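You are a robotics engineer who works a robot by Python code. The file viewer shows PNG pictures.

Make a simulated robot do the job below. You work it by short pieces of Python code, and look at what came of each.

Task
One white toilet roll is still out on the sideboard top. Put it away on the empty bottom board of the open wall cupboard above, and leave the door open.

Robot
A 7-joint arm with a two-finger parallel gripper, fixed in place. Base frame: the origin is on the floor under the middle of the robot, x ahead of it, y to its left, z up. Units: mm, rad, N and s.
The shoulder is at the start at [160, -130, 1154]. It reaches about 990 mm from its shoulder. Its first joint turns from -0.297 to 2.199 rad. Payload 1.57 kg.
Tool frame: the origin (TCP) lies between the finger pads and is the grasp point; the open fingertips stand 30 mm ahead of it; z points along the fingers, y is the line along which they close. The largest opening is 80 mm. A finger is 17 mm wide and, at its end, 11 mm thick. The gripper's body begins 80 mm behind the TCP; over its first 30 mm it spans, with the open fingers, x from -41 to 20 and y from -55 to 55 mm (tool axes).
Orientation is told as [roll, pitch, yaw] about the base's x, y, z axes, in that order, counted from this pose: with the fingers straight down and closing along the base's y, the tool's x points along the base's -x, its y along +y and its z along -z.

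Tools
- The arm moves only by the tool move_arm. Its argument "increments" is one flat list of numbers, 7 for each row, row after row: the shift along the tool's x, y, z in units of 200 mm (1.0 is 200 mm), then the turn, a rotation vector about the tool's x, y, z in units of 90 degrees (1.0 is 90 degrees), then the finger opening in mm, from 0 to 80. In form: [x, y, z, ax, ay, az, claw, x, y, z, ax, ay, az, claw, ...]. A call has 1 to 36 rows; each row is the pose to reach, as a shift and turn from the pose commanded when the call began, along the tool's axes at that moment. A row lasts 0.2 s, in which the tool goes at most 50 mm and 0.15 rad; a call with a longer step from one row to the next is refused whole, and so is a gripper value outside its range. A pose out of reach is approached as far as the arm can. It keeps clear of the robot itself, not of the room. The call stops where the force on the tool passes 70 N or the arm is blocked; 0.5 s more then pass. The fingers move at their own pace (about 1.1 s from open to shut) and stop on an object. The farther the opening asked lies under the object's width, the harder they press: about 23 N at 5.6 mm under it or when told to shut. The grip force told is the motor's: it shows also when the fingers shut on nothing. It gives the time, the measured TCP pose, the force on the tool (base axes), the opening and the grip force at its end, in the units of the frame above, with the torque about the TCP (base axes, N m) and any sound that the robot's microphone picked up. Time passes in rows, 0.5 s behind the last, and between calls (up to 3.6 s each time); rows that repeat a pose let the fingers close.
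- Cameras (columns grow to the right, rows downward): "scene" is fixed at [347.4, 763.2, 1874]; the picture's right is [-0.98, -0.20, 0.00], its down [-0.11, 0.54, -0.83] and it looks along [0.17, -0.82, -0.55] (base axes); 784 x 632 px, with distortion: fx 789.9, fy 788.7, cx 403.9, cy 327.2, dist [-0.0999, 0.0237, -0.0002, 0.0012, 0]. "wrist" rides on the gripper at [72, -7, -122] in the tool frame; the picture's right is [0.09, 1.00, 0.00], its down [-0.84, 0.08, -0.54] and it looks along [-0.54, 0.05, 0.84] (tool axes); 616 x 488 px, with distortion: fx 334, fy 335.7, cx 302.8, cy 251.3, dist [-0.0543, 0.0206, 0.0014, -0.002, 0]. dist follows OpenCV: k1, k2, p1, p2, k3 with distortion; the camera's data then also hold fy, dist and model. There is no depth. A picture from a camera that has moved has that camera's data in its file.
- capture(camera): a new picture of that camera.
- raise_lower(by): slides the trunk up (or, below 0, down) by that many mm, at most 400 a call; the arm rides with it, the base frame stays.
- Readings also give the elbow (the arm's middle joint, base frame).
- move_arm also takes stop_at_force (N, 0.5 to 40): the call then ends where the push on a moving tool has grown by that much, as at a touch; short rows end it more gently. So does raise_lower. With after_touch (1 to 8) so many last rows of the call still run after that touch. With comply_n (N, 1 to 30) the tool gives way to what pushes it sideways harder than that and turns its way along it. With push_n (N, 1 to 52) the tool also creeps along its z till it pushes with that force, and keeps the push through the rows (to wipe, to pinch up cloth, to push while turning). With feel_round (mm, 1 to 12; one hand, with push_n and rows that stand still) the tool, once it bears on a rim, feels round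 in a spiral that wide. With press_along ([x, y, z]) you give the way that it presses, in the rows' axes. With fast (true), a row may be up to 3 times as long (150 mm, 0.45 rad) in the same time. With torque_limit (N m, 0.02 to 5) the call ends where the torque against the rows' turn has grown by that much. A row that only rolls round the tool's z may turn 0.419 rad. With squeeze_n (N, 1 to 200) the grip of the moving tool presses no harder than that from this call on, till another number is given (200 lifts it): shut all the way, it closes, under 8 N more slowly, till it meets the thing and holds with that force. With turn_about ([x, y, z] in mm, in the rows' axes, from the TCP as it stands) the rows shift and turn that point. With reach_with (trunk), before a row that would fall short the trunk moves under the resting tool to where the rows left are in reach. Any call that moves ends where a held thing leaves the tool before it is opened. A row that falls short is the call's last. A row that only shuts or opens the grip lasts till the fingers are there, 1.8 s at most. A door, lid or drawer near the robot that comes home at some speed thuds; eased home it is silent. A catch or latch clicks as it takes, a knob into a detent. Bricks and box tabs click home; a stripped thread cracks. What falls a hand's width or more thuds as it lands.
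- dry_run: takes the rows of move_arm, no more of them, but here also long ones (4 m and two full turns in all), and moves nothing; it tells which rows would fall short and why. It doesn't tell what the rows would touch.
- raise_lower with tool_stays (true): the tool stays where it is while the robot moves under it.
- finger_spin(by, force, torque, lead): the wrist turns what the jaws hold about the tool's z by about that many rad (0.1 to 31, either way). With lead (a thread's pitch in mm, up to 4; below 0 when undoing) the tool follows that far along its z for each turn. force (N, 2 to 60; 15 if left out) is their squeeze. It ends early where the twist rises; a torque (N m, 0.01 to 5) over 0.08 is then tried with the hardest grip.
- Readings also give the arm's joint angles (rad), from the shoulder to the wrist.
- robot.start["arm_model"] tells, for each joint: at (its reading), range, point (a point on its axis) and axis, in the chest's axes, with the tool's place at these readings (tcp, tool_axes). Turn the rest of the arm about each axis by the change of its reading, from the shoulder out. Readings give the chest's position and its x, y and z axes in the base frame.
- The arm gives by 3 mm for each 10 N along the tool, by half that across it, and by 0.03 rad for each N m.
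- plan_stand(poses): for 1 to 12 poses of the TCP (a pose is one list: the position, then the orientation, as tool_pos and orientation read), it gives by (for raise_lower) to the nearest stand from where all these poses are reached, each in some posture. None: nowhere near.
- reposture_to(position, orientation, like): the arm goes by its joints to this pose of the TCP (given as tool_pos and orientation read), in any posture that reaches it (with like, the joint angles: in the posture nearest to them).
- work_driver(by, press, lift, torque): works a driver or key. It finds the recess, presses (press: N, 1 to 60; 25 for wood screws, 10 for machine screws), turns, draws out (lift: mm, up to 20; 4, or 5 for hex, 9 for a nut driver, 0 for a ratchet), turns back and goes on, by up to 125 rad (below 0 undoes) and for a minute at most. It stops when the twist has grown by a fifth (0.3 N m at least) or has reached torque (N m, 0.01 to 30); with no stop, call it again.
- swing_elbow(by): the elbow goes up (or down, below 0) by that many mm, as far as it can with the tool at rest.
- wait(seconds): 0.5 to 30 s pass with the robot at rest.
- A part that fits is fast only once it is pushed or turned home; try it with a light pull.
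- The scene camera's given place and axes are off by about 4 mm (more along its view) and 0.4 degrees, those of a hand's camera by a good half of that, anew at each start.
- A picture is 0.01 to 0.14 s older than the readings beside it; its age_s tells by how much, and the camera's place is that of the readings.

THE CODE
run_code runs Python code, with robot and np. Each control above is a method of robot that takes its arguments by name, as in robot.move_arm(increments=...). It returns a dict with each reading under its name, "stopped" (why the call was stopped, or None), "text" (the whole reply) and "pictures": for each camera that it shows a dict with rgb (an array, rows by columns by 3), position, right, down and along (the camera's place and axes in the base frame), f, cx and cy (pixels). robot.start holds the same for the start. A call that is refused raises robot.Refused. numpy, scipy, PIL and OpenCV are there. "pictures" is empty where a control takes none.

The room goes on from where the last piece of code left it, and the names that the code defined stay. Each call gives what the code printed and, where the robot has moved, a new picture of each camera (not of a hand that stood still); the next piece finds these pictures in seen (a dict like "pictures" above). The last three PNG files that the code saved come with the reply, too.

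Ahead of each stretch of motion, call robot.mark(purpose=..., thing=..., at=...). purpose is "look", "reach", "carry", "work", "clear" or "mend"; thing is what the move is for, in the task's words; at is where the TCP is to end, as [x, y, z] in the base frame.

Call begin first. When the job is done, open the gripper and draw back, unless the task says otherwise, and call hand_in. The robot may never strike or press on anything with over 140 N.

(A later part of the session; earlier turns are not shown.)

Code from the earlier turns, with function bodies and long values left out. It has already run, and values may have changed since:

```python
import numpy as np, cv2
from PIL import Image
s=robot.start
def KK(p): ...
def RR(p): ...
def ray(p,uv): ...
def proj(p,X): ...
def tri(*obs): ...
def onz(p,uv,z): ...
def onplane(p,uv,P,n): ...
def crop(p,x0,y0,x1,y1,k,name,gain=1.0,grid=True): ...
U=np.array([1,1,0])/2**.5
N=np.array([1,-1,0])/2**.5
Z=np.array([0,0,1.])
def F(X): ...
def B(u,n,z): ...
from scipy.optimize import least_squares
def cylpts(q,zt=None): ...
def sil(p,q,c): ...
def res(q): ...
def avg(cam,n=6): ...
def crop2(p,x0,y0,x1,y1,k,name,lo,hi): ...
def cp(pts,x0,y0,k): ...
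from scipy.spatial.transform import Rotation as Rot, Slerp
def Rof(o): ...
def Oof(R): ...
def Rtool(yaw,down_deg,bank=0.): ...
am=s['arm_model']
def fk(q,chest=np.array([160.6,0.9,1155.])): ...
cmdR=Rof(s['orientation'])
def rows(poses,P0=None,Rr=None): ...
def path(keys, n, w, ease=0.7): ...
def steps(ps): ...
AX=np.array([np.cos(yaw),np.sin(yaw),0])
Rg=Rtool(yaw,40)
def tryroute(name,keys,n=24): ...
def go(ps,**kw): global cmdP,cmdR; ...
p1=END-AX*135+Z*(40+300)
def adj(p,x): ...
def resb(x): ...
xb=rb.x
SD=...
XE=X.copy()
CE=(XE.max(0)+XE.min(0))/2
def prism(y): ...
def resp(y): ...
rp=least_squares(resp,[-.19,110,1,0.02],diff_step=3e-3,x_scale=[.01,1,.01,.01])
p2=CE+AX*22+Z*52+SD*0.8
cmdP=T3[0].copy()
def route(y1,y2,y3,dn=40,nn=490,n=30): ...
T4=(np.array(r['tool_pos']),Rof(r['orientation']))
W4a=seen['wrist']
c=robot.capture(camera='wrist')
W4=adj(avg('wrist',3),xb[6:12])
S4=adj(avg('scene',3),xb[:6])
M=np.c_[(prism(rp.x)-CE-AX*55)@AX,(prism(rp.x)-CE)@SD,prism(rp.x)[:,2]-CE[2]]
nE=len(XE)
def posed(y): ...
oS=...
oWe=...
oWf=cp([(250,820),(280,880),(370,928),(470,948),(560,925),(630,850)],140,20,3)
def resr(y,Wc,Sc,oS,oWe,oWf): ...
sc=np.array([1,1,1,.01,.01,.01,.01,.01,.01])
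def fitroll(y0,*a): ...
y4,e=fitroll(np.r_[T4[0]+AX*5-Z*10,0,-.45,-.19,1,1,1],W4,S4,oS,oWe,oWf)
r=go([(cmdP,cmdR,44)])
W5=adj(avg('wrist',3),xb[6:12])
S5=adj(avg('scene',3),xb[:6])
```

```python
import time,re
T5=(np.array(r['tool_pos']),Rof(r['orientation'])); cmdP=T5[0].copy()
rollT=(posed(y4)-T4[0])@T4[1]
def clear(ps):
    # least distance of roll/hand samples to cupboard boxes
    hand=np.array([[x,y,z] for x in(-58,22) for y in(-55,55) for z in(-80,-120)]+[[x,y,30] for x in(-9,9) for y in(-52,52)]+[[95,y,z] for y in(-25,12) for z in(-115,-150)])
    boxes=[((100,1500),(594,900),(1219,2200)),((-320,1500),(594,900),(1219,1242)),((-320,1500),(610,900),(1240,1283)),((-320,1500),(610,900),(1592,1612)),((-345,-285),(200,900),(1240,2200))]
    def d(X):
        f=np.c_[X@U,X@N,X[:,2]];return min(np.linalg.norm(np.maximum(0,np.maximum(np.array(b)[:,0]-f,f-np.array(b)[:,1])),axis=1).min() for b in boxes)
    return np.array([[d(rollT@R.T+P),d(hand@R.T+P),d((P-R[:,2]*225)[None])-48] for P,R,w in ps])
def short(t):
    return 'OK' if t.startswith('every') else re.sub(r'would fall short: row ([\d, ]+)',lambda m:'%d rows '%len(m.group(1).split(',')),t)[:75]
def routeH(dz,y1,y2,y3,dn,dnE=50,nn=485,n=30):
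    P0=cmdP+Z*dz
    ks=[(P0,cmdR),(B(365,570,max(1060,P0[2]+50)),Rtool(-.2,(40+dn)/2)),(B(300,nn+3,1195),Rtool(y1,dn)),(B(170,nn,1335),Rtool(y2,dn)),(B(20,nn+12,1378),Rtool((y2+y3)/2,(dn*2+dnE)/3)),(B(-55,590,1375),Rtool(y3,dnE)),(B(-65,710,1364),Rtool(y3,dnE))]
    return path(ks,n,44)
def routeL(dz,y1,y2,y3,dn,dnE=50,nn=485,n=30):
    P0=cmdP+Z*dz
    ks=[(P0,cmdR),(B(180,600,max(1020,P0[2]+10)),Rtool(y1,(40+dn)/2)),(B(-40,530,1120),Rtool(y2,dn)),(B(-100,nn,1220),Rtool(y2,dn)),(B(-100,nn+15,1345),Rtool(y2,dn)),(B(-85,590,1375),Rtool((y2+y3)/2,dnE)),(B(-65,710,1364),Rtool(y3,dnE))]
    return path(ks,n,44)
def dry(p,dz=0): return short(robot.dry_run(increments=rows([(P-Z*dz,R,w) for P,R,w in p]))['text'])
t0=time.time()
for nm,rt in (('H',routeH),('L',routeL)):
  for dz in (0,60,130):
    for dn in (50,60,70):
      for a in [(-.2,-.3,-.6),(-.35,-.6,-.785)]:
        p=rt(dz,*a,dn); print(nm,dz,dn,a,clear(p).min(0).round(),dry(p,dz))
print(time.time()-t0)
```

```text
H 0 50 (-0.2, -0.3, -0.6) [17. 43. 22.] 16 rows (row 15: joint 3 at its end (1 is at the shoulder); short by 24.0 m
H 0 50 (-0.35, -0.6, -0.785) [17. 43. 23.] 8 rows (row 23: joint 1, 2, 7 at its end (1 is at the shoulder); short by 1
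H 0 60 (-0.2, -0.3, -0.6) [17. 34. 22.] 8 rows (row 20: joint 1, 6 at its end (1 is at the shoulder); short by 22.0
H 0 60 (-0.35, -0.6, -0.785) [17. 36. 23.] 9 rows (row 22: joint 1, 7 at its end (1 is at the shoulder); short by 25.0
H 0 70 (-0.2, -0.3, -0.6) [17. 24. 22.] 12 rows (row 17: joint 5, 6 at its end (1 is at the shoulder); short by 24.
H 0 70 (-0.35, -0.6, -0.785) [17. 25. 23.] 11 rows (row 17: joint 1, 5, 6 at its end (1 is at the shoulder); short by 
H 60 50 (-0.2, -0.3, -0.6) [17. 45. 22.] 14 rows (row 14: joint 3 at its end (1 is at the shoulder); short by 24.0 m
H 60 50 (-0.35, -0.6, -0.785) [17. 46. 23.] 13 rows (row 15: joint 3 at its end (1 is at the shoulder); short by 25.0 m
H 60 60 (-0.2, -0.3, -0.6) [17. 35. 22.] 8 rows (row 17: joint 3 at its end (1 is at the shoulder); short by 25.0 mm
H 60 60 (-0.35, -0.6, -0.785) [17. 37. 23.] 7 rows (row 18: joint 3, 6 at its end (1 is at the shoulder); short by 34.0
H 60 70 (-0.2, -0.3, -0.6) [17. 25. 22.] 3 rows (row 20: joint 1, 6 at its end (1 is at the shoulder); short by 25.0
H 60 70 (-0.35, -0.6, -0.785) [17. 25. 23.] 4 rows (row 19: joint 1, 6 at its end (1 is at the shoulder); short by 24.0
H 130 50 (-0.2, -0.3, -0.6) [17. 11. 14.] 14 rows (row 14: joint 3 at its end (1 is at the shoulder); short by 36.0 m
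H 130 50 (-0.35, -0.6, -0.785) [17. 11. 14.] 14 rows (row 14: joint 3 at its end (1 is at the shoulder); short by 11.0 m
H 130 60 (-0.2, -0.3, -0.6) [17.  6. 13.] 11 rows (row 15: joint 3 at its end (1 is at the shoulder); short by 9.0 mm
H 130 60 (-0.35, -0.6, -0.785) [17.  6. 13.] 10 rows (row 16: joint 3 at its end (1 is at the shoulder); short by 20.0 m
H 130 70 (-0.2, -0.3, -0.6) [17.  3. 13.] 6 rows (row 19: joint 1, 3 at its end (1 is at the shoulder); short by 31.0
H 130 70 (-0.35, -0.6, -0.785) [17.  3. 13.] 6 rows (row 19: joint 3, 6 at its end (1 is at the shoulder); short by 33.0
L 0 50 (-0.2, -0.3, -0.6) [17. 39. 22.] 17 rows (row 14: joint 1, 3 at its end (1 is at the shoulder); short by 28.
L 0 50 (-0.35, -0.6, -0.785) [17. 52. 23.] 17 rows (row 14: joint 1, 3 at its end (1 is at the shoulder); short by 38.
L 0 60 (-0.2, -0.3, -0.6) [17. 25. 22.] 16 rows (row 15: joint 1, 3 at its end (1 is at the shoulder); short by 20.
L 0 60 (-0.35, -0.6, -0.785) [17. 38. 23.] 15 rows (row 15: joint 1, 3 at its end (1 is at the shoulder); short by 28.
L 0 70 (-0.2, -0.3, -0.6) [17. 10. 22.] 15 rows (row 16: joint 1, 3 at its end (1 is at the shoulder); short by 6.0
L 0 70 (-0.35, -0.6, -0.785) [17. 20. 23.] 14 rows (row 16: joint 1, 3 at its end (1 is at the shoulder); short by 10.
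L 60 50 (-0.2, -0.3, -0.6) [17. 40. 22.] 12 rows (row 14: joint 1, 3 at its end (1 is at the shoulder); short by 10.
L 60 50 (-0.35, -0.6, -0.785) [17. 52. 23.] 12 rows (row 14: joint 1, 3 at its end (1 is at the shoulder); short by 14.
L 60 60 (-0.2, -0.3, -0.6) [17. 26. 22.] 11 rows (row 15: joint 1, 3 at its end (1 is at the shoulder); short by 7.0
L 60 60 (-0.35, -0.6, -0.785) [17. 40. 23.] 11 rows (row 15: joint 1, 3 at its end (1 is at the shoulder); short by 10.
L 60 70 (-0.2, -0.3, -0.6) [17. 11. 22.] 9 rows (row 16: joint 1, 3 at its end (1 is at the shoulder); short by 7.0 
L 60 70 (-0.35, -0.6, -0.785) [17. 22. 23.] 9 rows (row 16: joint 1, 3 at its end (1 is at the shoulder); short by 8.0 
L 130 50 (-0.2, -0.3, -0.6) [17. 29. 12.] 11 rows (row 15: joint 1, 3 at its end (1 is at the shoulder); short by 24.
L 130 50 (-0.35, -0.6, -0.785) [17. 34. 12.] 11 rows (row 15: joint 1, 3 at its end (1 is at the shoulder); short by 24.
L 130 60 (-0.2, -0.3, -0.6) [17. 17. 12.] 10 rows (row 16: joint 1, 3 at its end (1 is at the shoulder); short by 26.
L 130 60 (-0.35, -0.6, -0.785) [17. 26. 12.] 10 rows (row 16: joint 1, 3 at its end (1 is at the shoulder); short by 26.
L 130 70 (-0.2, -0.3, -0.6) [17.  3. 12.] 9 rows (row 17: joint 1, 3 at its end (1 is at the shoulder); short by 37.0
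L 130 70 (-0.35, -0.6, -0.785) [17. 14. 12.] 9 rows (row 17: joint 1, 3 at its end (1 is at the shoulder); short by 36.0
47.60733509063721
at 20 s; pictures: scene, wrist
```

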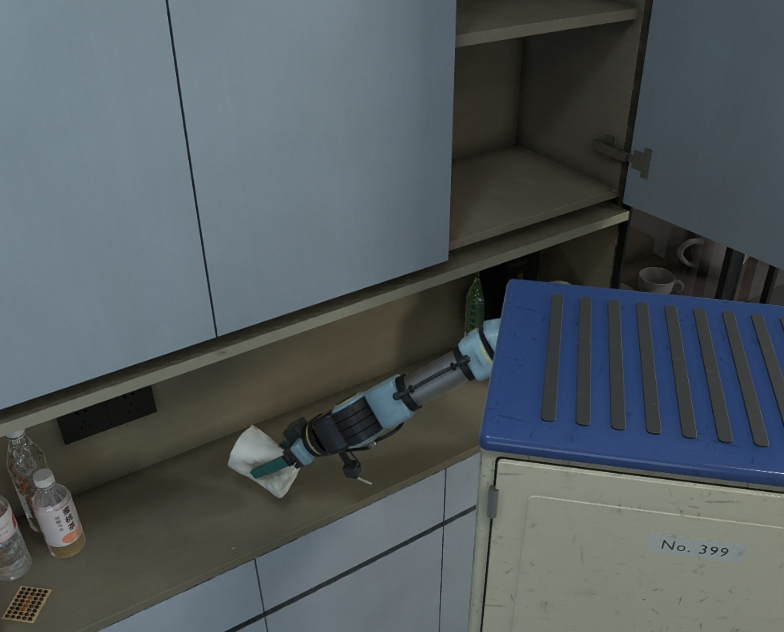

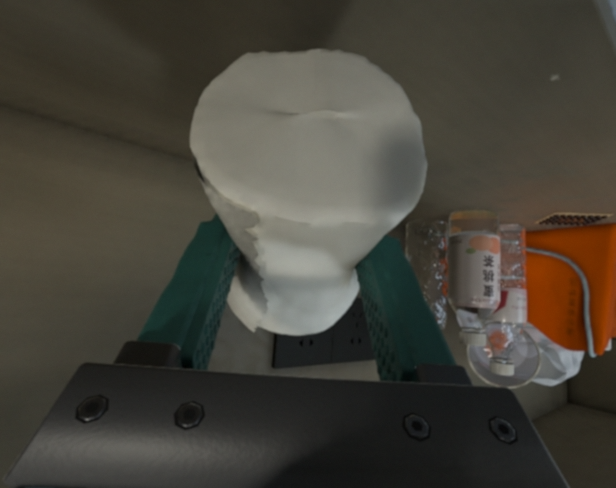

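```python
rng=np.array(am['range'])
def Rz(a): c,s_=np.cos(a),np.sin(a); return np.array([[c,-s_,0],[s_,c,0],[0,0,1]])
def Ry(a): c,s_=np.cos(a),np.sin(a); return np.array([[c,0,s_],[0,1,0],[-s_,0,c]])
def fk2(q,sh):
    A=Rz(-q[0])@Ry(q[1]);R3=A@Rz(q[2]);E=sh+R3@np.array([39,0,402.8]);R4=R3@Ry(q[3]);Wc=E+R4@np.array([-39,0,357.2])
    R5=R4@Rz(q[4]);R6=R5@Ry(q[5]);R7=R6@Rz(q[6]);P=Wc+R7[:,2]*225
    axs=[-Z,A[:,1],A[:,2],R3[:,1],R4[:,2],R5[:,1],R6[:,2]];pts=[sh,sh,sh,E,Wc,Wc,Wc]
    J=np.array([np.r_[np.cross(a,P-p),a] for a,p in zip(axs,pts)]).T
    return P,R7,E,Wc,J
SH=np.array([159.3,-129.4,854.2])
qn=np.array(r['joint angles']);P,R,E,Wc,_=fk2(qn,SH);print(P,Oof(R),E,r['tool_pos'],r['elbow'])
def iks(P,R,sh,q3):
    w=P-R[:,2]*225-sh;d=np.linalg.norm(w);l1=np.hypot(39,402.8);l2=np.hypot(39,357.2)
    c=(d*d-l1*l1-l2*l2)/(2*l1*l2)
    if abs(c)>1:return []
    q4=np.arccos(c)+np.arctan2(39,402.8)+np.arctan2(39,357.2)
    v=Rz(q3)@(np.array([39,0,402.8])+Ry(q4)@np.array([-39,0,357.2]));h=w[0]**2+w[1]**2-v[1]**2
    if h<0:return []
    out=[]
    for sg in(1,-1):
        x=sg*h**.5;q2=np.arctan2(x,w[2])-np.arctan2(v[0],v[2]);q1=-(np.arctan2(w[1],w[0])-np.arctan2(v[1],x));q1=(q1+2)%(2*np.pi)-2
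        Mx=(Rz(-q1)@Ry(q2)@Rz(q3)@Ry(q4)).T@R
        for s6 in(1,-1):
            q6=s6*np.arccos(Mx[2,2]);q5=np.arctan2(s6*Mx[1,2],s6*Mx[0,2]);q7=np.arctan2(s6*Mx[2,1],-s6*Mx[2,0])
            out.append(np.array([q1,q2,q3,q4,q5,q6,q7]))
    return out
def marg(q): return np.minimum(q-rng[:,0],rng[:,1]-q).min()
def show(p,sh):
    for i,(P,R,_) in enumerate(p):
        l=''
        for q3 in np.linspace(-2.5,2.5,51):
            ok=[q for q in iks(P,R,sh,q3) if marg(q)>0];a=any(q[5]>0 for q in ok);b=any(q[5]<0 for q in ok)
            l+='#' if a and b else '+' if a else '-' if b else '.'
        q=iks(P,R,sh,0)
        print('%2d'%(i+1),F(P).round(),l,q[0].round(2) if q else '')
show(routeH(0,-.35,-.6,-.785,52),SH)
```

```text
[ 773.20300288 -188.60313153  922.20009781] [ 0.00110285 -0.86982671 -0.19498786] [ 289.56032829 -228.12563132 1224.40850422] [775.8, -189.5, 921.5] [290.1, -230.3, 1227.0]
 1 [414. 680. 925.] ......................############################. [ 0.06  0.23  0.    1.94 -0.76  0.15  0.84]
 2 [411. 670. 935.] ......................############################. [ 0.05  0.2   0.    1.95 -0.66  0.18  0.74]
 3 [405. 656. 951.] ......................###########################.. [ 0.04  0.15  0.    1.95 -0.55  0.23  0.64]
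 4 [398. 635. 975.] .......................##########################.. [ 0.02  0.08  0.    1.96 -0.44  0.31  0.55]
 5 [ 388.  613. 1002.] .......................##########################.. [-0.    0.01  0.    1.95 -0.37  0.41  0.48]
 6 [ 377.  592. 1030.] .......................#####++++++++++......#####.. [-0.02 -0.06  0.    1.93 -0.33  0.51  0.44]
 7 [ 366.  571. 1059.] ........................##++++++++++..........###.. [-0.04 -0.11  0.    1.9  -0.29  0.62  0.42]
 8 [ 354.  550. 1086.] ........................##++++++++.............###. [-0.07 -0.16  0.    1.86 -0.28  0.74  0.42]
 9 [ 342.  529. 1114.] ........................##+++++++...............##. [-0.1  -0.2   0.    1.81 -0.29  0.87  0.45]
10 [ 330.  509. 1142.] .........................#++++++................### [-0.14 -0.24  0.    1.75 -0.31  1.    0.49]
11 [ 314.  493. 1171.] .........................#+++++..................## [-0.16 -0.26  0.    1.67 -0.32  1.13  0.53]
12 [ 295.  488. 1202.] .........................#++++...................## [-0.16 -0.27  0.    1.59 -0.33  1.24  0.53]
13 [ 275.  487. 1233.] .........................#++++....................# [-0.14 -0.27  0.    1.5  -0.33  1.34  0.52]
14 [ 252.  486. 1262.] .........................##+++....................# [-0.11 -0.26  0.    1.4  -0.34  1.43  0.51]
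15 [ 228.  486. 1289.] ........................###+++....................# [-0.07 -0.26  0.    1.3  -0.34  1.52  0.49]
16 [ 201.  485. 1314.] ........................##++++..................... [-0.01 -0.25  0.    1.21 -0.34  1.6   0.46]
17 [ 171.  485. 1335.] ........................##++++..................... [ 0.08 -0.25  0.    1.13 -0.31  1.66  0.4 ]
18 [ 137.  486. 1349.] .......................##+++++..................... [ 0.21 -0.25  0.    1.07 -0.25  1.7   0.3 ]
19 [ 103.  488. 1362.] .......................#++++++..................... [ 0.38 -0.25  0.    1.02 -0.16  1.72  0.18]
20 [  67.  490. 1371.] ......................#++++++#..................... [ 0.59 -0.24  0.    0.96 -0.04  1.75  0.05]
21 [  32.  495. 1378.] .....................#++++++##..................... [ 0.81 -0.22  0.    0.92  0.08  1.77 -0.08]
22 [  -2.  508. 1378.] ....................+++++++####.................... [ 0.99 -0.19  0.    0.9   0.17  1.76 -0.18]
23 [ -28.  534. 1377.] ..................+++++++++#####..................# [ 1.07 -0.13  0.    0.86  0.2   1.74 -0.21]
24 [ -47.  566. 1376.] ...#............++++++++++++++####..............##. [ 1.09 -0.06  0.    0.8   0.2   1.73 -0.21]
25 [ -57.  601. 1374.] .....#############+++++++++++++++++++++....++####.. [ 1.09  0.04  0.    0.7   0.19  1.73 -0.2 ]
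26 [ -61.  637. 1372.] ......#################+++++++++++++++++++++####... [ 1.06  0.15  0.    0.56  0.18  1.75 -0.18]
27 [ -64.  669. 1368.] ........################++++++++++++++++++++++..... [ 1.04  0.29  0.    0.33  0.17  1.83 -0.16]
28 [ -65.  692. 1366.] ................................................... 
29 [ -65.  705. 1364.] ................................................... 
30 [ -65.  710. 1364.] ...................................................
at 20 s; pictures: none, as the robot has not moved
```

```python
def jl(q0,q1,sh,n=20):
    out=[];El=[]
    for t in np.linspace(0,1,n+1):
        P,R,E,Wc,_=fk2(q0+(q1-q0)*t,sh);out.append((P,R,44));El.append((E,Wc))
    return out,El
def bodyclear(ps,El):
    def d(X): return np.linalg.norm(np.maximum(0,np.c_[X[:,0]-380,37-X[:,1],X[:,2]-1455]),axis=1).min()
    return min(min(d(np.linspace(E,Wc,10))-55,d((P+R@np.array([85,-7,-135]))[None])-25) for (P,R,_),(E,Wc) in zip(ps,El))
for dz in (0,70):
  sh=SH+Z*dz
  for (u,n_,z,yw,dn) in [(340,500,1110,-.15,55),(320,478,1160,-.15,58),(290,475,1220,-.2,60),(240,475,1290,-.25,60)]:
    for q3 in (0.15,):
      q=[q for q in iks(B(u,n_,z),Rtool(yw,dn),sh,q3) if q[5]>0][0]
      p,El=jl(qn,q,sh);print(dz,(u,n_,z),q.round(2),clear(p).min(0).round(),round(bodyclear(p,El)),round(min((rollT@R.T+P)[:,2].min() for P,R,_ in p)))
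sh=SH+Z*70
q=[q for q in iks(B(320,478,1160),Rtool(-.15,58),sh,.15) if q[5]>0][0]
p,El=jl(qn,q,sh,10)
for (P,R,_),c in zip(p,clear(p)):print(F(P),Oof(R).round(2),c.round())
ks=[(B(320,478,1160),Rtool(-.15,58)),(B(215,478,1305),Rtool(-.25,61)),(B(90,480,1368),Rtool(-.45,61)),(B(-30,510,1378),Rtool(-.65,58)),(B(-68,600,1376),Rtool(-.785,50)),(B(-70,705,1366),Rtool(-.785,48))]
p=path(ks,22,44);show(p,sh);print(clear(p).round().T)
```

```text
0 (340, 500, 1110) [ 0.08 -0.22  0.15  1.79 -0.12  0.98  0.27] [88. 59. 80.] 80 853
0 (320, 478, 1160) [ 0.08 -0.24  0.15  1.65 -0.09  1.19  0.23] [63. 37. 66.] 78 853
0 (290, 475, 1220) [ 0.14 -0.22  0.15  1.44 -0.08  1.41  0.21] [44.  7. 43.] 89 853
0 (240, 475, 1290) [ 0.26 -0.2   0.15  1.19 -0.04  1.63  0.13] [ 0.  0. 13.] 95 853
70 (340, 500, 1110) [ 0.07 -0.22  0.15  1.99 -0.14  0.78  0.31] [87. 36. 51.] 80 923
70 (320, 478, 1160) [ 0.08 -0.27  0.15  1.87 -0.09  1.    0.25] [58. 15. 48.] 77 923
70 (290, 475, 1220) [ 0.14 -0.29  0.15  1.7  -0.07  1.21  0.22] [21.  0. 36.] 86 923
70 (240, 475, 1290) [ 0.29 -0.31  0.15  1.51 -0.01  1.42  0.12] [ 0.  0. 18.] 82 923
[413.4 680.1 992.2] [ 0.   -0.87 -0.19] [182. 105.  51.]
[ 445.9  668.1 1028.3] [ 0.09 -0.99 -0.18] [140.  75.  48.]
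[ 473.4  644.1 1059.9] [ 0.18 -1.06 -0.16] [105.  55.  48.]
[ 492.7  612.3 1084.7] [ 0.25 -1.07 -0.12] [79. 35. 54.]
[ 501.4  577.3 1102.2] [ 0.29 -1.05 -0.05] [62. 17. 65.]
[ 498.3  543.8 1113.4] [ 0.29 -0.99  0.01] [58. 23. 81.]
[ 483.1  515.4 1120.5] [ 0.27 -0.9   0.06] [66. 34. 98.]
[ 456.5  494.6 1126.2] [ 0.22 -0.79  0.08] [ 76.  49. 115.]
[ 419.6  482.1 1133.4] [ 0.16 -0.69  0.05] [ 80.  62. 132.]
[ 373.6  477.2 1144.3] [ 0.08 -0.61 -0.03] [ 76.  71. 149.]
[ 320.  478. 1160.] [ 0.   -0.56 -0.15] [ 63.  78. 164.]
 1 [ 318.  478. 1164.] ........................++++++...................## [-0.12 -0.27  0.    1.86 -0.17  1.02  0.32]
 2 [ 313.  478. 1177.] ........................++++++...................## [-0.11 -0.27  0.    1.83 -0.15  1.06  0.3 ]
 3 [ 303.  478. 1197.] ........................+++++....................## [-0.08 -0.28  0.    1.77 -0.14  1.13  0.27]
 4 [ 287.  478. 1224.] ........................+++++....................## [-0.05 -0.29  0.    1.69 -0.12  1.22  0.23]
 5 [ 266.  478. 1254.] ........................+++++.....................# [-0.   -0.29  0.    1.61 -0.1   1.32  0.19]
 6 [ 242.  478. 1281.] ........................++++......................# [ 0.06 -0.3   0.    1.53 -0.08  1.41  0.15]
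 7 [ 215.  478. 1305.] ........................+++........................ [ 0.13 -0.3   0.    1.45 -0.06  1.49  0.11]
 8 [ 185.  478. 1327.] ........................+++........................ [ 0.22 -0.31  0.    1.39 -0.03  1.56  0.06]
 9 [ 154.  479. 1345.] .........................+......................... [ 0.33 -0.31  0.    1.32 -0.    1.62  0.01]
10 [ 121.  479. 1360.] .........................+......................... [ 0.46 -0.31  0.    1.27  0.03  1.68 -0.05]
11 [  86.  480. 1369.] .........................+......................... [ 0.62 -0.31  0.    1.24  0.08  1.71 -0.13]
12 [  50.  484. 1373.] ........................+++........................ [ 0.79 -0.31  0.    1.22  0.14  1.73 -0.22]
13 [  15.  492. 1376.] .......................++++#....................... [ 0.96 -0.29  0.    1.21  0.2   1.73 -0.31]
14 [ -19.  504. 1378.] .....................+++++####..................... [ 1.1  -0.26  0.    1.19  0.24  1.72 -0.37]
15 [ -45.  528. 1378.] ....................++++++#####.................... [ 1.16 -0.23  0.    1.18  0.25  1.64 -0.37]
16 [ -60.  561. 1377.] ...................+++++++#####.................... [ 1.15 -0.2   0.    1.19  0.24  1.54 -0.33]
17 [ -68.  597. 1376.] .#...............++++++++++######.................# [ 1.13 -0.15  0.    1.17  0.22  1.46 -0.29]
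18 [ -69.  633. 1374.] ..##...........+++++++++++++++####..............### [ 1.1  -0.08  0.    1.12  0.2   1.42 -0.27]
19 [ -70.  664. 1371.] ..#####......+++++++++++++++++++++++..........##### [ 1.07 -0.01  0.    1.06  0.19  1.39 -0.25]
20 [ -70.  687. 1368.] ..##############++++++++++++++++++++++......####### [ 1.05  0.04  0.    1.02  0.18  1.38 -0.23]
21 [ -70.  700. 1367.] ..#################++++++++++++++++++++++++######## [ 1.04  0.07  0.    0.99  0.17  1.37 -0.23]
22 [ -70.  705. 1366.] ..#################++++++++++++++++++++++++######## [ 1.04  0.08  0.    0.97  0.17  1.37 -0.23]
[[ 60.  54.  46.  41.  40.  40.  41.  41.  41.  41.  49.  56.  61.  61.
   48.  48.  50.  30.  23.  20.  19.  18.]
 [ 78.  77.  77.  69.  68.  69.  70.  71.  73.  77.  94. 102.  96.  99.
   92.  74.  64.  62.  59.  57.  55.  55.]
 [164. 163. 162. 161. 160. 161. 162. 164. 166. 169. 175. 182. 182. 175.
  161. 141. 115.  86.  61.  44.  36.  33.]]
at 20 s; pictures: none, as the robot has not moved
```

```python
Pt,Rt=B(355,510,1080),Rtool(-.15,53)
q=[q for q in iks(Pt,Rt,SH,.15) if q[5]>0][0]
p,El=jl(qn,q,SH);print(q.round(2),clear(p).min(0).round(),bodyclear(p,El),max(P@U for P,_,_ in p))
PL=B(-70,710,1342)
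robot.mark(purpose='carry',thing='white toilet roll',at=[float(x) for x in PL])
r=robot.reposture_to(position=[float(x) for x in Pt],orientation=[float(x) for x in Oof(Rt)],like=[float(x) for x in q]);print(r['text'])
cmdP,cmdR=np.array(r['tool_pos']),Rof(r['orientation'])
```

```text
[ 0.06 -0.19  0.15  1.86 -0.16  0.85  0.32] [111.  66.  91.] 78.65088463329639 503.7314749688073
Traceback (most recent call last):
  File "code23", line 7, in <module>
    r=robot.reposture_to(position=[float(x) for x in Pt],orientation=[float(x) for x in Oof(Rt)],like=[float(x) for x in q]);print(r['text'])
Refused: it found no way there; nothing moved
at 20 s; pictures: scene, wrist
```

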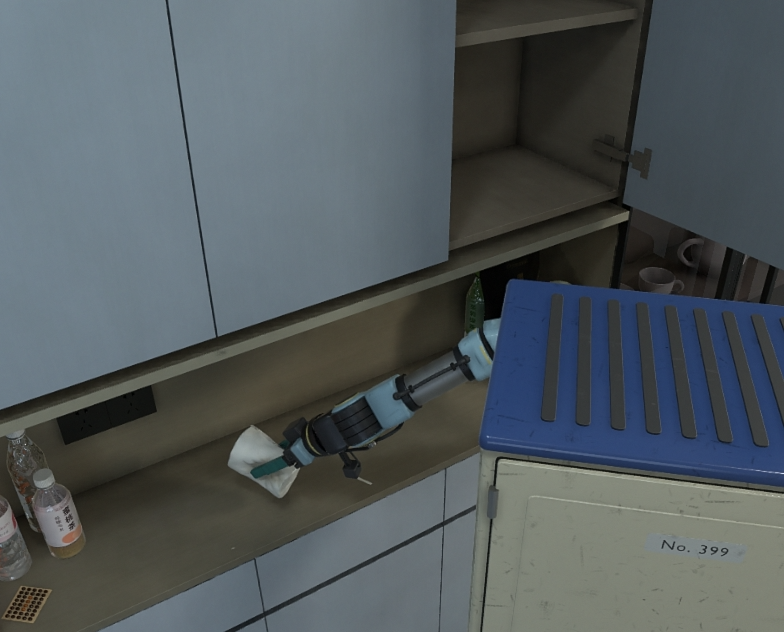

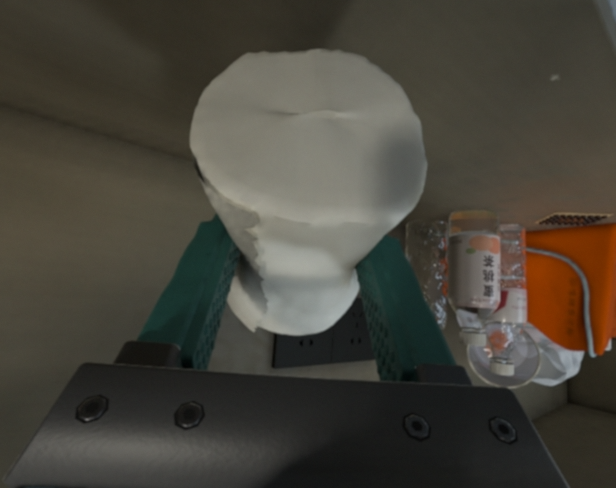

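```python
def sim(q,ps,sh,sub=4):
    q=q.copy();out=[];Pp,Rp=fk2(q,sh)[:2]
    for P,R,_ in ps:
        rv=Rot.from_matrix(R@Rp.T).as_rotvec()
        for k in range(1,sub+1):
            Pk=Pp+(P-Pp)*k/sub;Rk=Rot.from_rotvec(rv*k/sub).as_matrix()@Rp
            for it in range(12):
                Pc,Rc,E,Wc,J=fk2(q,sh);J=J.copy();J[:3]/=1000
                e=np.r_[(Pk-Pc)/1000,cv2.Rodrigues(Rk@Rc.T)[0].ravel()]
                if np.linalg.norm(e)<2e-4:break
                free=np.ones(7,bool)
                for _i in range(3):
                    Jf=J*free;dq=Jf.T@np.linalg.solve(Jf@Jf.T+1e-4*np.eye(6),e)
                    bad=((q<=rng[:,0]+1e-6)&(dq<0))|((q>=rng[:,1]-1e-6)&(dq>0))
                    if not bad.any():break
                    free&=~bad
                q=np.clip(q+dq*min(1,.2/max(1e-9,abs(dq).max())),rng[:,0],rng[:,1])
        Pp,Rp=P,R;out.append(np.r_[q,np.linalg.norm(e[:3])*1000])
    return np.array(out)
np.set_printoptions(suppress=True,linewidth=160)
pa=path([(np.array(s['tool_pos']),Rof(s['orientation'])),(np.array([540,-100,1370.]),Rtool(-0.1,65)),(p1,Rg)],13,80)
print(sim(np.array(s['joint angles']),pa,SH+Z*300.8)[-1].round(2),'real 1.127 -.178 1.033 2.431 -.401 -.075 .574')
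pb=path([(np.array([617.9,-164.7,893.4]),Rg),(CE-AX*40+Z*52,Rg),(p2,Rg)],7,80)
print(sim(np.array([1.115,-0.176,1.021,2.428,-0.398,-0.07,0.569]),pb,SH).round(2),'real .862 .346 .962 1.993 1.627 -.38 -1.689')
for a in [(-.2,-.3,-.6,50),(-.35,-.6,-.785,50),(-.2,-.3,-.6,60)]:
    print(a);print(sim(qn,routeH(0,*a),SH)[1::2].round(2))
```

```text
[ 1.15 -0.18  1.05  2.43 -0.38 -0.07  0.56  0.1 ] real 1.127 -.178 1.033 2.431 -.401 -.075 .574
[[ 1.18 -0.16  1.08  2.4  -0.39 -0.06  0.56  0.08]
 [ 1.39 -0.14  1.29  2.35 -0.37 -0.04  0.53  0.03]
 [ 1.88 -0.12  1.78  2.25 -0.37 -0.    0.52  0.06]
 [ 2.16 -0.2   2.02  2.16  1.36  0.08 -1.18  0.15]
 [ 2.16 -0.31  1.95  2.09  1.38  0.19 -1.16  9.68]
 [ 2.16 -0.31  1.95  2.06  1.26  0.2  -1.03 27.37]
 [ 2.16 -0.31  1.95  2.06  1.22  0.2  -0.99 33.32]] real .862 .346 .962 1.993 1.627 -.38 -1.689
(-0.2, -0.3, -0.6, 50)
[[ 0.89  0.32  1.    1.95  1.83 -0.4  -1.88  0.07]
 [ 1.11  0.2   1.22  1.96  2.17 -0.43 -2.15  0.01]
 [ 1.81  0.18  1.98  1.94  2.4  -0.6  -2.35  0.01]
 [ 1.89  0.33  2.25  1.88  2.35 -0.89 -2.31  0.  ]
 [ 1.92  0.41  2.43  1.78  2.38 -1.15 -2.33  0.  ]
 [ 1.93  0.45  2.53  1.63  2.4  -1.36 -2.4   0.  ]
 [ 1.89  0.48  2.57  1.45  2.37 -1.56 -2.46  0.01]
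 [ 1.78  0.49  2.57  1.25  2.27 -1.77 -2.5  10.8 ]
 [ 2.08  0.42  2.57  1.07  2.43 -1.78 -2.71 22.16]
 [ 2.16  0.41  2.57  0.9   2.41 -1.91 -2.86 14.97]
 [ 2.16  0.48  2.57  0.86  2.29 -1.97 -2.9   6.11]
 [ 2.06  0.48  2.36  0.76  2.21 -1.94 -2.98  0.  ]
 [ 1.68  0.59  2.36  0.65  1.81 -2.01 -3.   10.72]
 [ 1.53  0.67  2.41  0.65  1.61 -2.01 -3.   28.65]
 [ 1.54  0.66  2.29  0.62  1.72 -1.94 -3.   32.93]]
(-0.35, -0.6, -0.785, 50)
[[ 0.89  0.32  1.    1.95  1.83 -0.4  -1.88  0.07]
 [ 1.11  0.2   1.23  1.96  2.18 -0.43 -2.16  0.01]
 [ 1.8   0.18  1.98  1.94  2.4  -0.6  -2.35  0.01]
 [ 1.9   0.33  2.26  1.88  2.34 -0.89 -2.3   0.  ]
 [ 1.94  0.38  2.44  1.77  2.36 -1.17 -2.26  0.12]
 [ 1.97  0.39  2.55  1.61  2.38 -1.41 -2.26  0.  ]
 [ 1.91  0.41  2.57  1.43  2.31 -1.63 -2.26  0.04]
 [ 1.77  0.43  2.57  1.24  2.17 -1.88 -2.27  0.01]
 [ 1.78  0.42  2.57  1.04  2.08 -2.01 -2.4  13.11]
 [ 2.16  0.36  2.57  0.89  2.28 -1.95 -2.67 17.46]
 [ 2.16  0.44  2.57  0.87  2.17 -2.   -2.74  8.26]
 [ 2.06  0.46  2.37  0.8   2.11 -1.95 -2.83  0.  ]
 [ 1.69  0.45  2.01  0.56  2.03 -1.93 -2.97  0.02]
 [ 1.41  0.57  2.18  0.45  1.57 -1.99 -3.   11.4 ]
 [ 1.39  0.58  2.15  0.45  1.57 -1.96 -3.   17.63]]
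(-0.2, -0.3, -0.6, 60)
[[ 0.89  0.32  1.01  1.94  1.85 -0.41 -1.9   0.08]
 [ 1.12  0.23  1.26  1.94  2.21 -0.48 -2.2   0.  ]
 [ 1.67  0.19  1.86  1.89  2.48 -0.68 -2.43  0.01]
 [ 1.79  0.31  2.14  1.79  2.46 -0.99 -2.42  0.16]
 [ 1.81  0.36  2.29  1.66  2.51 -1.28 -2.44  0.  ]
 [ 1.82  0.38  2.38  1.49  2.54 -1.51 -2.5   0.  ]
 [ 1.84  0.38  2.42  1.3   2.53 -1.69 -2.57  0.  ]
 [ 1.87  0.36  2.43  1.09  2.5  -1.86 -2.66  0.  ]
 [ 1.91  0.37  2.45  0.92  2.44 -2.   -2.75  0.  ]
 [ 2.16  0.35  2.45  0.84  2.53 -2.01 -2.91  7.07]
 [ 2.16  0.42  2.43  0.8   2.39 -2.01 -2.96 11.03]
 [ 2.06  0.46  2.32  0.74  2.25 -1.94 -3.    0.01]
 [ 1.68  0.59  2.36  0.65  1.81 -2.01 -3.   10.72]
 [ 1.53  0.67  2.41  0.65  1.61 -2.01 -3.   28.65]
 [ 1.54  0.66  2.29  0.62  1.72 -1.94 -3.   32.93]]
at 20 s; pictures: none, as the robot has not moved
```

```python
def routeR(y1,y2,y3,dn,dnE=48,uE=-80,nE=705,nn=482,n=32):
    ks=[(cmdP,cmdR),(B(375,570,1055),Rtool((y1-.19)/2,(40+dn)/2)),(B(315,nn+3,1190),Rtool(y1,dn)),(B(170,nn,1330),Rtool(y2,dn)),(B(10,nn+12,1380),Rtool((y2+3*y3)/4,(dn*2+dnE)/3)),(B(uE+10,590,1379),Rtool(y3,dnE)),(B(uE,nE,1368),Rtool(y3,dnE))]
    return path(ks,n,44)
for dn in (48,52,56):
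    for a in [(-.4,-.75,-1.05),(-.45,-.85,-1.15),(-.55,-.95,-1.25)]:
        p=routeR(*a,dn); print(dn,a,np.round(steps(p),2),clear(p).min(0).round(),dry(p))
```

```text
48 (-0.4, -0.75, -1.05) [34.7   0.07] [20. 54. 28.] 6 rows (row 27: joint 1, 5, 7 at its end (1 is at the shoulder); short by 2
48 (-0.45, -0.85, -1.15) [34.7   0.08] [20. 55. 25.] 6 rows (row 27: joint 1, 5 at its end (1 is at the shoulder); short by 18.0
48 (-0.55, -0.95, -1.25) [34.7   0.07] [20. 57. 21.] 6 rows (row 27: joint 5 at its end (1 is at the shoulder); short by 18.0 mm
52 (-0.4, -0.75, -1.05) [34.7   0.07] [20. 49. 28.] 6 rows (row 27: joint 1, 5, 7 at its end (1 is at the shoulder); short by 2
52 (-0.45, -0.85, -1.15) [34.7   0.08] [20. 51. 25.] 6 rows (row 27: joint 1, 5 at its end (1 is at the shoulder); short by 20.0
52 (-0.55, -0.95, -1.25) [34.7   0.07] [20. 54. 21.] 6 rows (row 27: joint 5 at its end (1 is at the shoulder); short by 20.0 mm
56 (-0.4, -0.75, -1.05) [34.7   0.07] [20. 45. 28.] 6 rows (row 27: joint 1, 5, 7 at its end (1 is at the shoulder); short by 2
56 (-0.45, -0.85, -1.15) [34.7   0.08] [20. 47. 25.] 6 rows (row 27: joint 1, 5 at its end (1 is at the shoulder); short by 19.0
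56 (-0.55, -0.95, -1.25) [34.7   0.07] [20. 50. 21.] 6 rows (row 27: joint 5 at its end (1 is at the shoulder); short by 20.0 mm
at 20 s; pictures: scene, wrist
```

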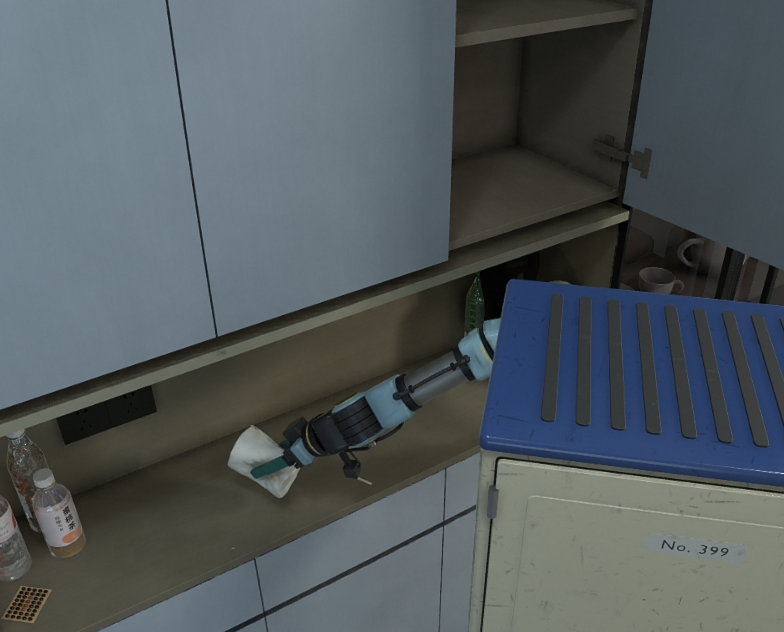

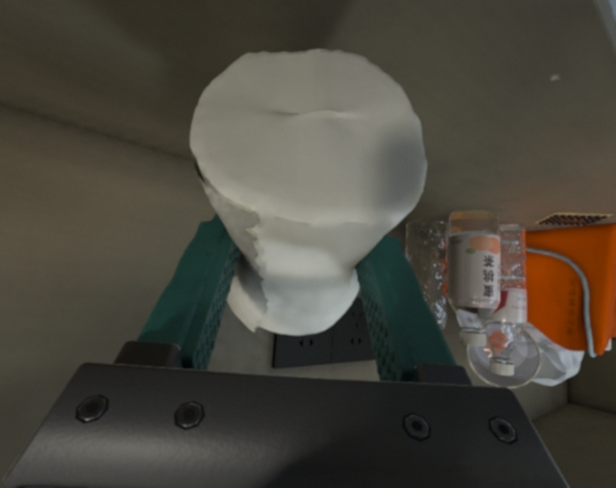

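```python
p=routeR(-.45,-.85,-1.15,52); show(p,SH)
print(sim(qn,p,SH)[1::2].round(2))
for q3 in (0.1,0.4):
    q0_=[q for q in iks(*p[11][:2],SH,q3) if q[5]<0][0]
    print(sim(q0_,p[12:],SH)[1::2].round(2))
for uE in (-30,-55):
  for a in [(-.45,-.85,-1.1),(-.5,-.9,-1.2)]:
    for dz in (0,):
        p=routeR(*a,54,uE=uE,nE=695); print(uE,a,dz,clear(p).min(0).round(),dry(p,dz))
```

```text
1 [414. 680. 925.] ......................############################. [ 0.06  0.23  0.    1.94 -0.77  0.15  0.86]
 2 [412. 671. 934.] ......................###########################.. [ 0.04  0.2   0.    1.94 -0.72  0.19  0.81]
 3 [408. 656. 950.] ......................###########################.. [ 0.02  0.16  0.    1.95 -0.65  0.25  0.77]
 4 [402. 636. 972.] .......................##########################.. [-0.01  0.1   0.    1.95 -0.59  0.33  0.73]
 5 [394. 614. 998.] .......................#########################... [-0.04  0.03  0.    1.94 -0.54  0.44  0.71]
 6 [ 386.  594. 1024.] ........................##############+....#####... [-0.07 -0.02  0.    1.92 -0.51  0.55  0.71]
 7 [ 377.  573. 1050.] ........................##########+++........####.. [-0.11 -0.07  0.    1.88 -0.48  0.66  0.7 ]
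 8 [ 367.  553. 1077.] ........................########++++..........####. [-0.14 -0.12  0.    1.84 -0.46  0.78  0.7 ]
 9 [ 357.  532. 1103.] .........................#####+++++............###. [-0.18 -0.15  0.    1.8  -0.45  0.9   0.71]
10 [ 347.  512. 1129.] .........................#####++++..............### [-0.21 -0.19  0.    1.74 -0.43  1.02  0.71]
11 [ 334.  495. 1156.] .........................####++++...............### [-0.24 -0.21  0.    1.68 -0.43  1.14  0.72]
12 [ 318.  485. 1186.] .........................####+++.................## [-0.24 -0.22  0.    1.6  -0.42  1.25  0.72]
13 [ 298.  484. 1214.] .........................####+++.................## [-0.23 -0.23  0.    1.52 -0.43  1.34  0.71]
14 [ 277.  483. 1241.] .........................####++..................## [-0.21 -0.23  0.    1.44 -0.45  1.44  0.72]
15 [ 253.  483. 1267.] .........................####++...................# [-0.19 -0.23  0.    1.35 -0.47  1.53  0.73]
16 [ 228.  482. 1290.] .........................#####++..................# [-0.16 -0.22  0.    1.27 -0.49  1.62  0.73]
17 [ 200.  482. 1312.] .........................#####++..................# [-0.12 -0.21  0.    1.19 -0.51  1.7   0.72]
18 [ 171.  482. 1330.] ........................######+.................... [-0.06 -0.21  0.    1.12 -0.52  1.76  0.69]
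19 [ 139.  482. 1344.] ........................#####++.................... [ 0.02 -0.21  0.    1.06 -0.51  1.8   0.64]
20 [ 107.  484. 1357.] .......................######++.................... [ 0.13 -0.22  0.    1.01 -0.49  1.82  0.57]
21 [  74.  486. 1368.] .......................#####+++.................... [ 0.27 -0.21  0.    0.96 -0.44  1.83  0.49]
22 [  41.  490. 1377.] ......................#####++++.................... [ 0.43 -0.21  0.    0.92 -0.38  1.82  0.4 ]
23 [   7.  495. 1380.] .....................#####+++++.................... [ 0.61 -0.21  0.    0.91 -0.3   1.79  0.3 ]
24 [ -23.  513. 1380.] ....................#####++++++#................... [ 0.77 -0.18  0.    0.9  -0.22  1.74  0.22]
25 [ -46.  539. 1380.] #..................####++++++++++.................. [ 0.87 -0.13  0.    0.87 -0.17  1.7   0.18]
26 [ -63.  568. 1379.] .##..............###+++++++++++++++.............#.. [ 0.92 -0.07  0.    0.82 -0.15  1.67  0.15]
27 [ -72.  602. 1379.] ..#####+...+++++++++++++++++++++++++++###.#####.... [ 0.94  0.02  0.    0.72 -0.14  1.68  0.14]
28 [ -76.  636. 1376.] ...######+++++++++++++++++++++################..... [ 0.93  0.12  0.    0.6  -0.14  1.7   0.14]
29 [ -79.  666. 1373.] ...###++++++++++++++++++++++##################..... [ 0.93  0.24  0.    0.44 -0.15  1.74  0.14]
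30 [ -80.  688. 1370.] ................................................... 
31 [ -80.  701. 1368.] ................................................... 
32 [ -80.  705. 1368.] ................................................... 
[[ 0.87  0.32  1.    1.95  1.82 -0.42 -1.86  0.06]
 [ 1.02  0.21  1.16  1.95  2.12 -0.48 -2.06  0.  ]
 [ 1.29 -0.1   1.28  1.92  2.86 -0.51 -2.63  0.05]
 [ 0.59 -0.15  0.64  1.84  2.86 -0.74 -2.59  0.  ]
 [ 0.32 -0.21  0.42  1.74  2.86 -0.98 -2.56  0.09]
 [ 0.22 -0.24  0.34  1.6   2.86 -1.21 -2.55  0.11]
 [ 0.26 -0.25  0.32  1.44  2.84 -1.39 -2.54  0.12]
 [ 0.31 -0.24  0.3   1.27  2.8  -1.57 -2.52  0.12]
 [ 0.36 -0.22  0.25  1.12  2.76 -1.72 -2.55  0.13]
 [ 0.4  -0.22  0.15  1.01  2.75 -1.79 -2.63  0.12]
 [ 0.45 -0.21  0.01  0.92  2.77 -1.82 -2.75  0.12]
 [ 0.49 -0.19 -0.16  0.9   2.82 -1.76 -2.86  0.  ]
 [ 0.2  -0.09 -0.58  0.82  2.86 -1.69 -2.93  0.13]
 [-0.26 -0.06 -1.06  0.89  2.86 -1.57 -2.91 29.68]
 [-0.26 -0.06 -1.06  0.98  2.86 -1.47 -2.88 60.59]
 [-0.26 -0.05 -1.06  1.01  2.86 -1.44 -2.87 71.33]]
[[-0.08 -0.23  0.09  1.44  2.74 -1.42 -2.45  0.12]
 [-0.03 -0.22  0.08  1.27  2.69 -1.61 -2.44  0.13]
 [ 0.01 -0.21  0.05  1.12  2.65 -1.75 -2.47  0.13]
 [ 0.06 -0.22 -0.04  1.01  2.63 -1.83 -2.55  0.12]
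 [ 0.1  -0.22 -0.17  0.92  2.64 -1.86 -2.67  0.13]
 [ 0.14 -0.21 -0.35  0.9   2.68 -1.79 -2.79  0.  ]
 [ 0.18 -0.09 -0.6   0.82  2.86 -1.69 -2.93  0.  ]
 [-0.26 -0.06 -1.06  0.89  2.86 -1.57 -2.91 29.68]
 [-0.26 -0.06 -1.06  0.98  2.86 -1.47 -2.88 60.59]
 [-0.26 -0.05 -1.06  1.01  2.86 -1.44 -2.87 71.33]]
[[ 0.26 -0.25  0.32  1.44  2.84 -1.39 -2.54  0.12]
 [ 0.31 -0.24  0.3   1.27  2.8  -1.57 -2.52  0.12]
 [ 0.36 -0.22  0.25  1.12  2.76 -1.72 -2.55  0.13]
 [ 0.41 -0.22  0.15  1.01  2.75 -1.79 -2.63  0.12]
 [ 0.45 -0.21  0.01  0.92  2.77 -1.82 -2.75  0.12]
 [ 0.49 -0.19 -0.16  0.9   2.82 -1.76 -2.86  0.  ]
 [ 0.2  -0.09 -0.58  0.82  2.86 -1.69 -2.93  0.13]
 [-0.26 -0.06 -1.06  0.89  2.86 -1.57 -2.91 29.68]
 [-0.26 -0.06 -1.06  0.98  2.86 -1.47 -2.88 60.59]
 [-0.26 -0.05 -1.06  1.01  2.86 -1.44 -2.87 71.33]]
-30 (-0.45, -0.85, -1.1) 0 [20. 47. 33.] 6 rows (row 27: joint 5 at its end (1 is at the shoulder); short by 6.0 mm 
-30 (-0.5, -0.9, -1.2) 0 [20. 39. 30.] 1 rows (row 32: the arm is stretched; short by 5.0 mm and 0.0 rad; the last
-55 (-0.45, -0.85, -1.1) 0 [20. 48. 33.] 6 rows (row 27: joint 1, 5 at its end (1 is at the shoulder); short by 7.0 
-55 (-0.5, -0.9, -1.2) 0 [20. 49. 30.] 6 rows (row 27: joint 5 at its end (1 is at the shoulder); short by 6.0 mm
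at 20 s; pictures: scene, wrist
```

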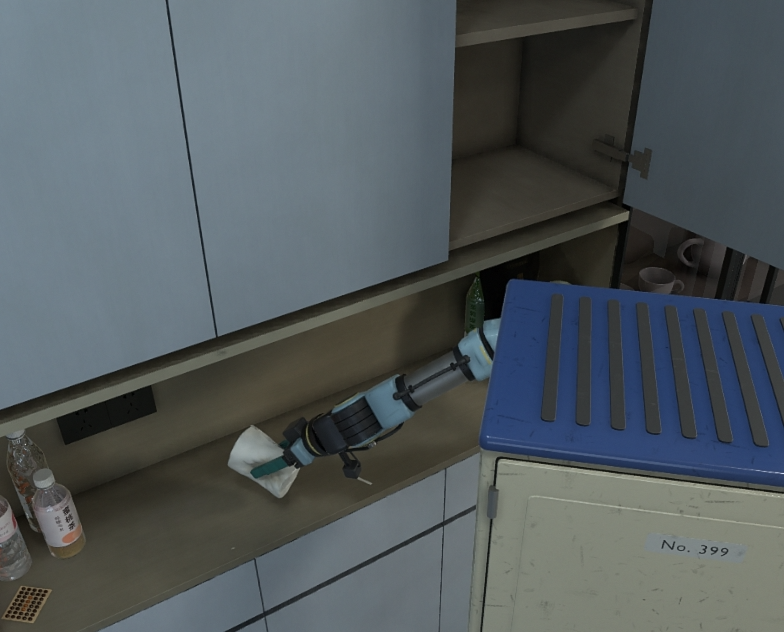

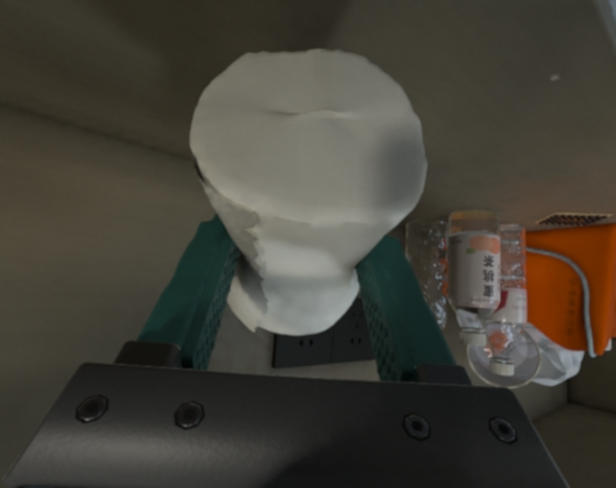

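```python
def full(y3,uE,dz,bank,dn=56,nE=718):
    Fp=(B(-15,490,1382-dz),Rtool(y3+.03,54,bank))
    a=path([(cmdP,cmdR),(B(375,570,1045),Rtool(-.38,(40+dn)/2)),(B(305,488,1170),Rtool(-.55,dn)),(B(150,484,1345-dz),Rtool(-.92,dn,bank/2)),Fp],25,44)
    up=(Fp[0]+Z*dz,Fp[1])
    b=path([up,(B(uE+15,600,1378),Rtool(y3,49,bank)),(B(uE,nE,1364),Rtool(y3,49,bank))],9,44)
    c=path([b[-1][:2],(B(uE,nE,1332),Rtool(y3,56,bank))],3,44)
    Rr=c[-1][1]
    d=path([c[-1][:2],(c[-1][0]+B(20,-45,45),Rtool(y3,46,bank)),(B(-10,520,1405),Rtool(y3,46,bank))],7,80)
    return a,b,c,d
for y3,uE,dz,bank in [(-1.25,-50,60,0),(-1.25,-65,60,.08),(-1.25,-65,60,-.08),(-1.3,-70,60,0),(-1.35,-80,60,0),(-1.3,-70,75,0)]:
    a,b,c,d=full(y3,uE,dz,bank);rel=a+[(P-Z*dz,R,w) for P,R,w in b+c+d]
    Q=sim(qn,rel,SH);print(y3,uE,dz,bank,'err',Q[:,7].max().round(1),'q at place',Q[len(a+b+c)-1,:7].round(2),'min q2',Q[:,1].min().round(2),clear(a).min(0).round(),clear(b).min(0).round(),clear(c+d).min(0).round())
    print('    ',dry(rel[:25]+rel[26:37:2]+rel[38::2]))
```

```text
-1.25 -50 60 0 err 0.1 q at place [ 0.92  0.19  0.14  0.84  2.86 -1.56 -2.76] min q2 -0.31 [38. 55. 92.] [17. 52. 15.] [ 0. 19. 17.]
     1 rows (row 22: joint 2 at its end (1 is at the shoulder); short by 20.0 mm
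-1.25 -65 60 0.08 err 61.1 q at place [-0.26 -0.08 -1.02  1.23  2.86 -1.37 -2.67] min q2 -0.31 [37. 55. 92.] [17. 48. 18.] [ 0. 15. 19.]
     11 rows (row 20: joint 2 at its end (1 is at the shoulder); short by 19.0 m
-1.25 -65 60 -0.08 err 0.1 q at place [ 0.79  0.21 -0.05  0.82  2.86 -1.58 -2.83] min q2 -0.3 [38. 55. 92.] [17. 48. 13.] [ 0. 15. 16.]
     OK
-1.3 -70 60 0 err 0.1 q at place [ 0.93  0.2   0.11  0.83  2.86 -1.57 -2.75] min q2 -0.31 [37. 55. 92.] [17. 52. 14.] [ 0. 19. 16.]
     OK
-1.35 -80 60 0 err 0.1 q at place [ 0.9   0.22  0.05  0.81  2.86 -1.58 -2.73] min q2 -0.3 [37. 55. 92.] [17. 52. 13.] [ 0. 19. 15.]
     OK
-1.3 -70 75 0 err 7.6 q at place [ 0.96  0.17  0.14  0.92  2.86 -1.51 -2.73] min q2 -0.31 [38. 55. 92.] [17. 52. 14.] [ 0. 19. 16.]
     8 rows (row 19: joint 2 at its end (1 is at the shoulder); short by 11.0 mm
at 20 s; pictures: scene, wrist
```

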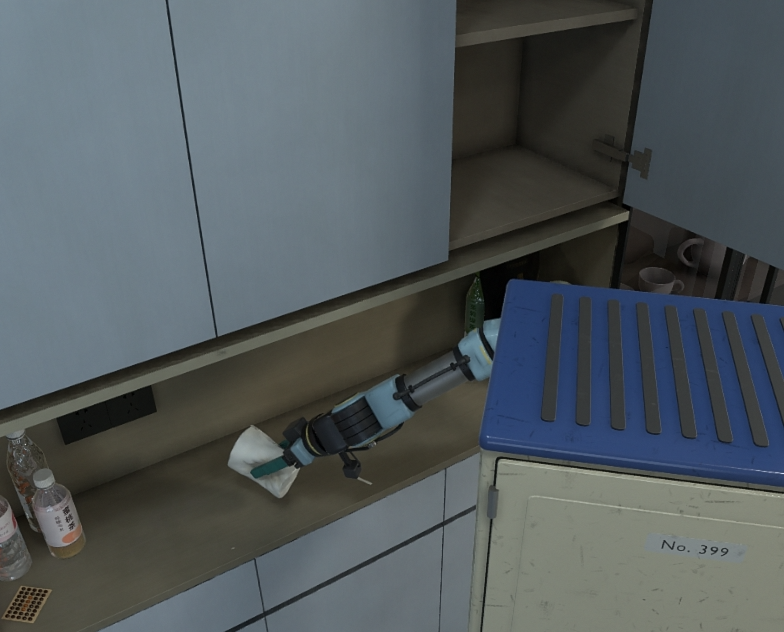

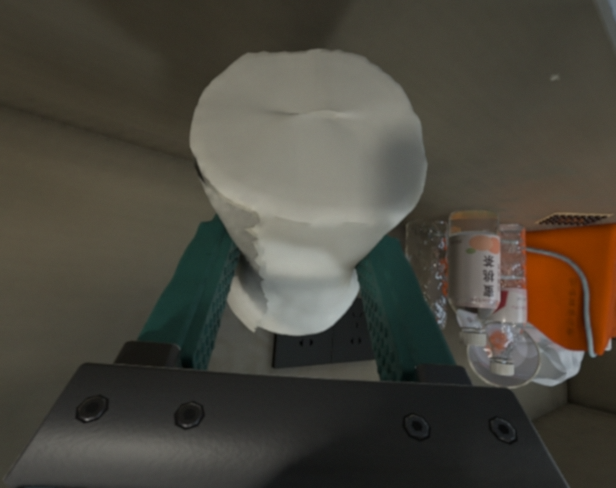

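```python
dz=40;y3=-1.35;uE=-80
a,b,c,d=full(y3,uE,dz,0);rel=a+[(P-Z*dz,R,w) for P,R,w in b+c+d]
Q=sim(qn,rel,SH);print(Q[::3].round(2))
d1=dry(rel[:25]+rel[26:37:2]+rel[38::2]);d2=dry(a);print(d1,d2,steps(a),clear(a).min(0))
if d1=='OK' and d2=='OK':
    PL=B(uE,718,1335)
    robot.mark(purpose='carry',thing='white toilet roll',at=[float(x) for x in PL])
    r=go(a)
    if r['stopped'] is None and np.linalg.norm(np.array(r['tool_pos'])-cmdP)<8:
        r=robot.raise_lower(by=dz);print(r['text']);cmdP=cmdP+Z*dz
    print(F(np.array(r['tool_pos'])),F(cmdP))
```

```text
[[ 0.85  0.35  0.96  1.94  1.75 -0.4  -1.81  0.01]
 [ 0.98  0.21  1.14  1.94  2.11 -0.51 -2.03  0.  ]
 [ 1.05 -0.13  1.07  1.87  2.86 -0.68 -2.55  0.  ]
 [ 0.41 -0.19  0.5   1.72  2.86 -1.06 -2.49  0.07]
 [ 0.29 -0.24  0.35  1.53  2.86 -1.36 -2.48  0.11]
 [ 0.35 -0.25  0.28  1.32  2.84 -1.6  -2.5   0.11]
 [ 0.43 -0.25  0.18  1.16  2.79 -1.76 -2.55  0.11]
 [ 0.52 -0.25  0.04  1.09  2.73 -1.81 -2.59  0.09]
 [ 0.55 -0.25 -0.03  1.08  2.72 -1.8  -2.61  0.  ]
 [ 0.57 -0.18 -0.11  1.06  2.72 -1.67 -2.66  0.06]
 [ 0.65  0.08 -0.23  0.83  2.85 -1.58 -2.76  0.  ]
 [ 0.79  0.26 -0.1   0.6   2.86 -1.62 -2.78  0.03]
 [ 0.89  0.28  0.03  0.64  2.86 -1.68 -2.76  0.01]
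 [ 0.8   0.05  0.05  0.85  2.73 -1.57 -2.68  0.13]
 [ 0.74 -0.19  0.13  1.02  2.67 -1.68 -2.61  0.04]]
OK OK (np.float64(34.18005447880596), 0.08094264211941564) [37.33674144 56.18648777 91.97154076]
clock: 26.1
tool_pos: [332.5, -356.3, 1344.1]
orientation: [0.003, -0.629, -1.323]
contact_force: [-1.1, -0.4, -1.5]
wrist_torque: [0.02, 0.05, -0.02]
width: 46.5
grasp_force: 9.7
joint angles: [0.265, -0.269, -0.173, 1.082, 2.606, -1.841, -2.534]
elbow: [92.8, -118.1, 1251.1]
joints allow a turn about the tool's z of: [5.585, -0.524]
trunk travel left (down, up): [-429.0, 361.0]
chest position: [159.3, 1.0, 854.4]
chest axes: [[1.0, 0.0, -0.0002], [0.0, 1.0, -0.0001], [0.0002, 0.0001, 1.0]]
clock: 27.1
tool_pos: [331.3, -354.1, 1382.3]
orientation: [0.003, -0.629, -1.323]
contact_force: [-0.6, 0.2, -2.0]
wrist_torque: [0.04, 0.03, -0.02]
width: 46.5
grasp_force: 10.3
joint angles: [0.307, -0.267, -0.154, 1.084, 2.623, -1.834, -2.545]
elbow: [91.6, -114.4, 1295.5]
trunk travel left (down, up): [-469.0, 321.0]
chest position: [160.7, -0.4, 893.6]
chest axes: [[1.0, 0.0, -0.0002], [0.0, 1.0, -0.0001], [0.0002, 0.0001, 1.0]]
[ -16.1  484.7 1382.3] [ -15.  490. 1382.]
at 27 s; pictures: scene, wrist
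```

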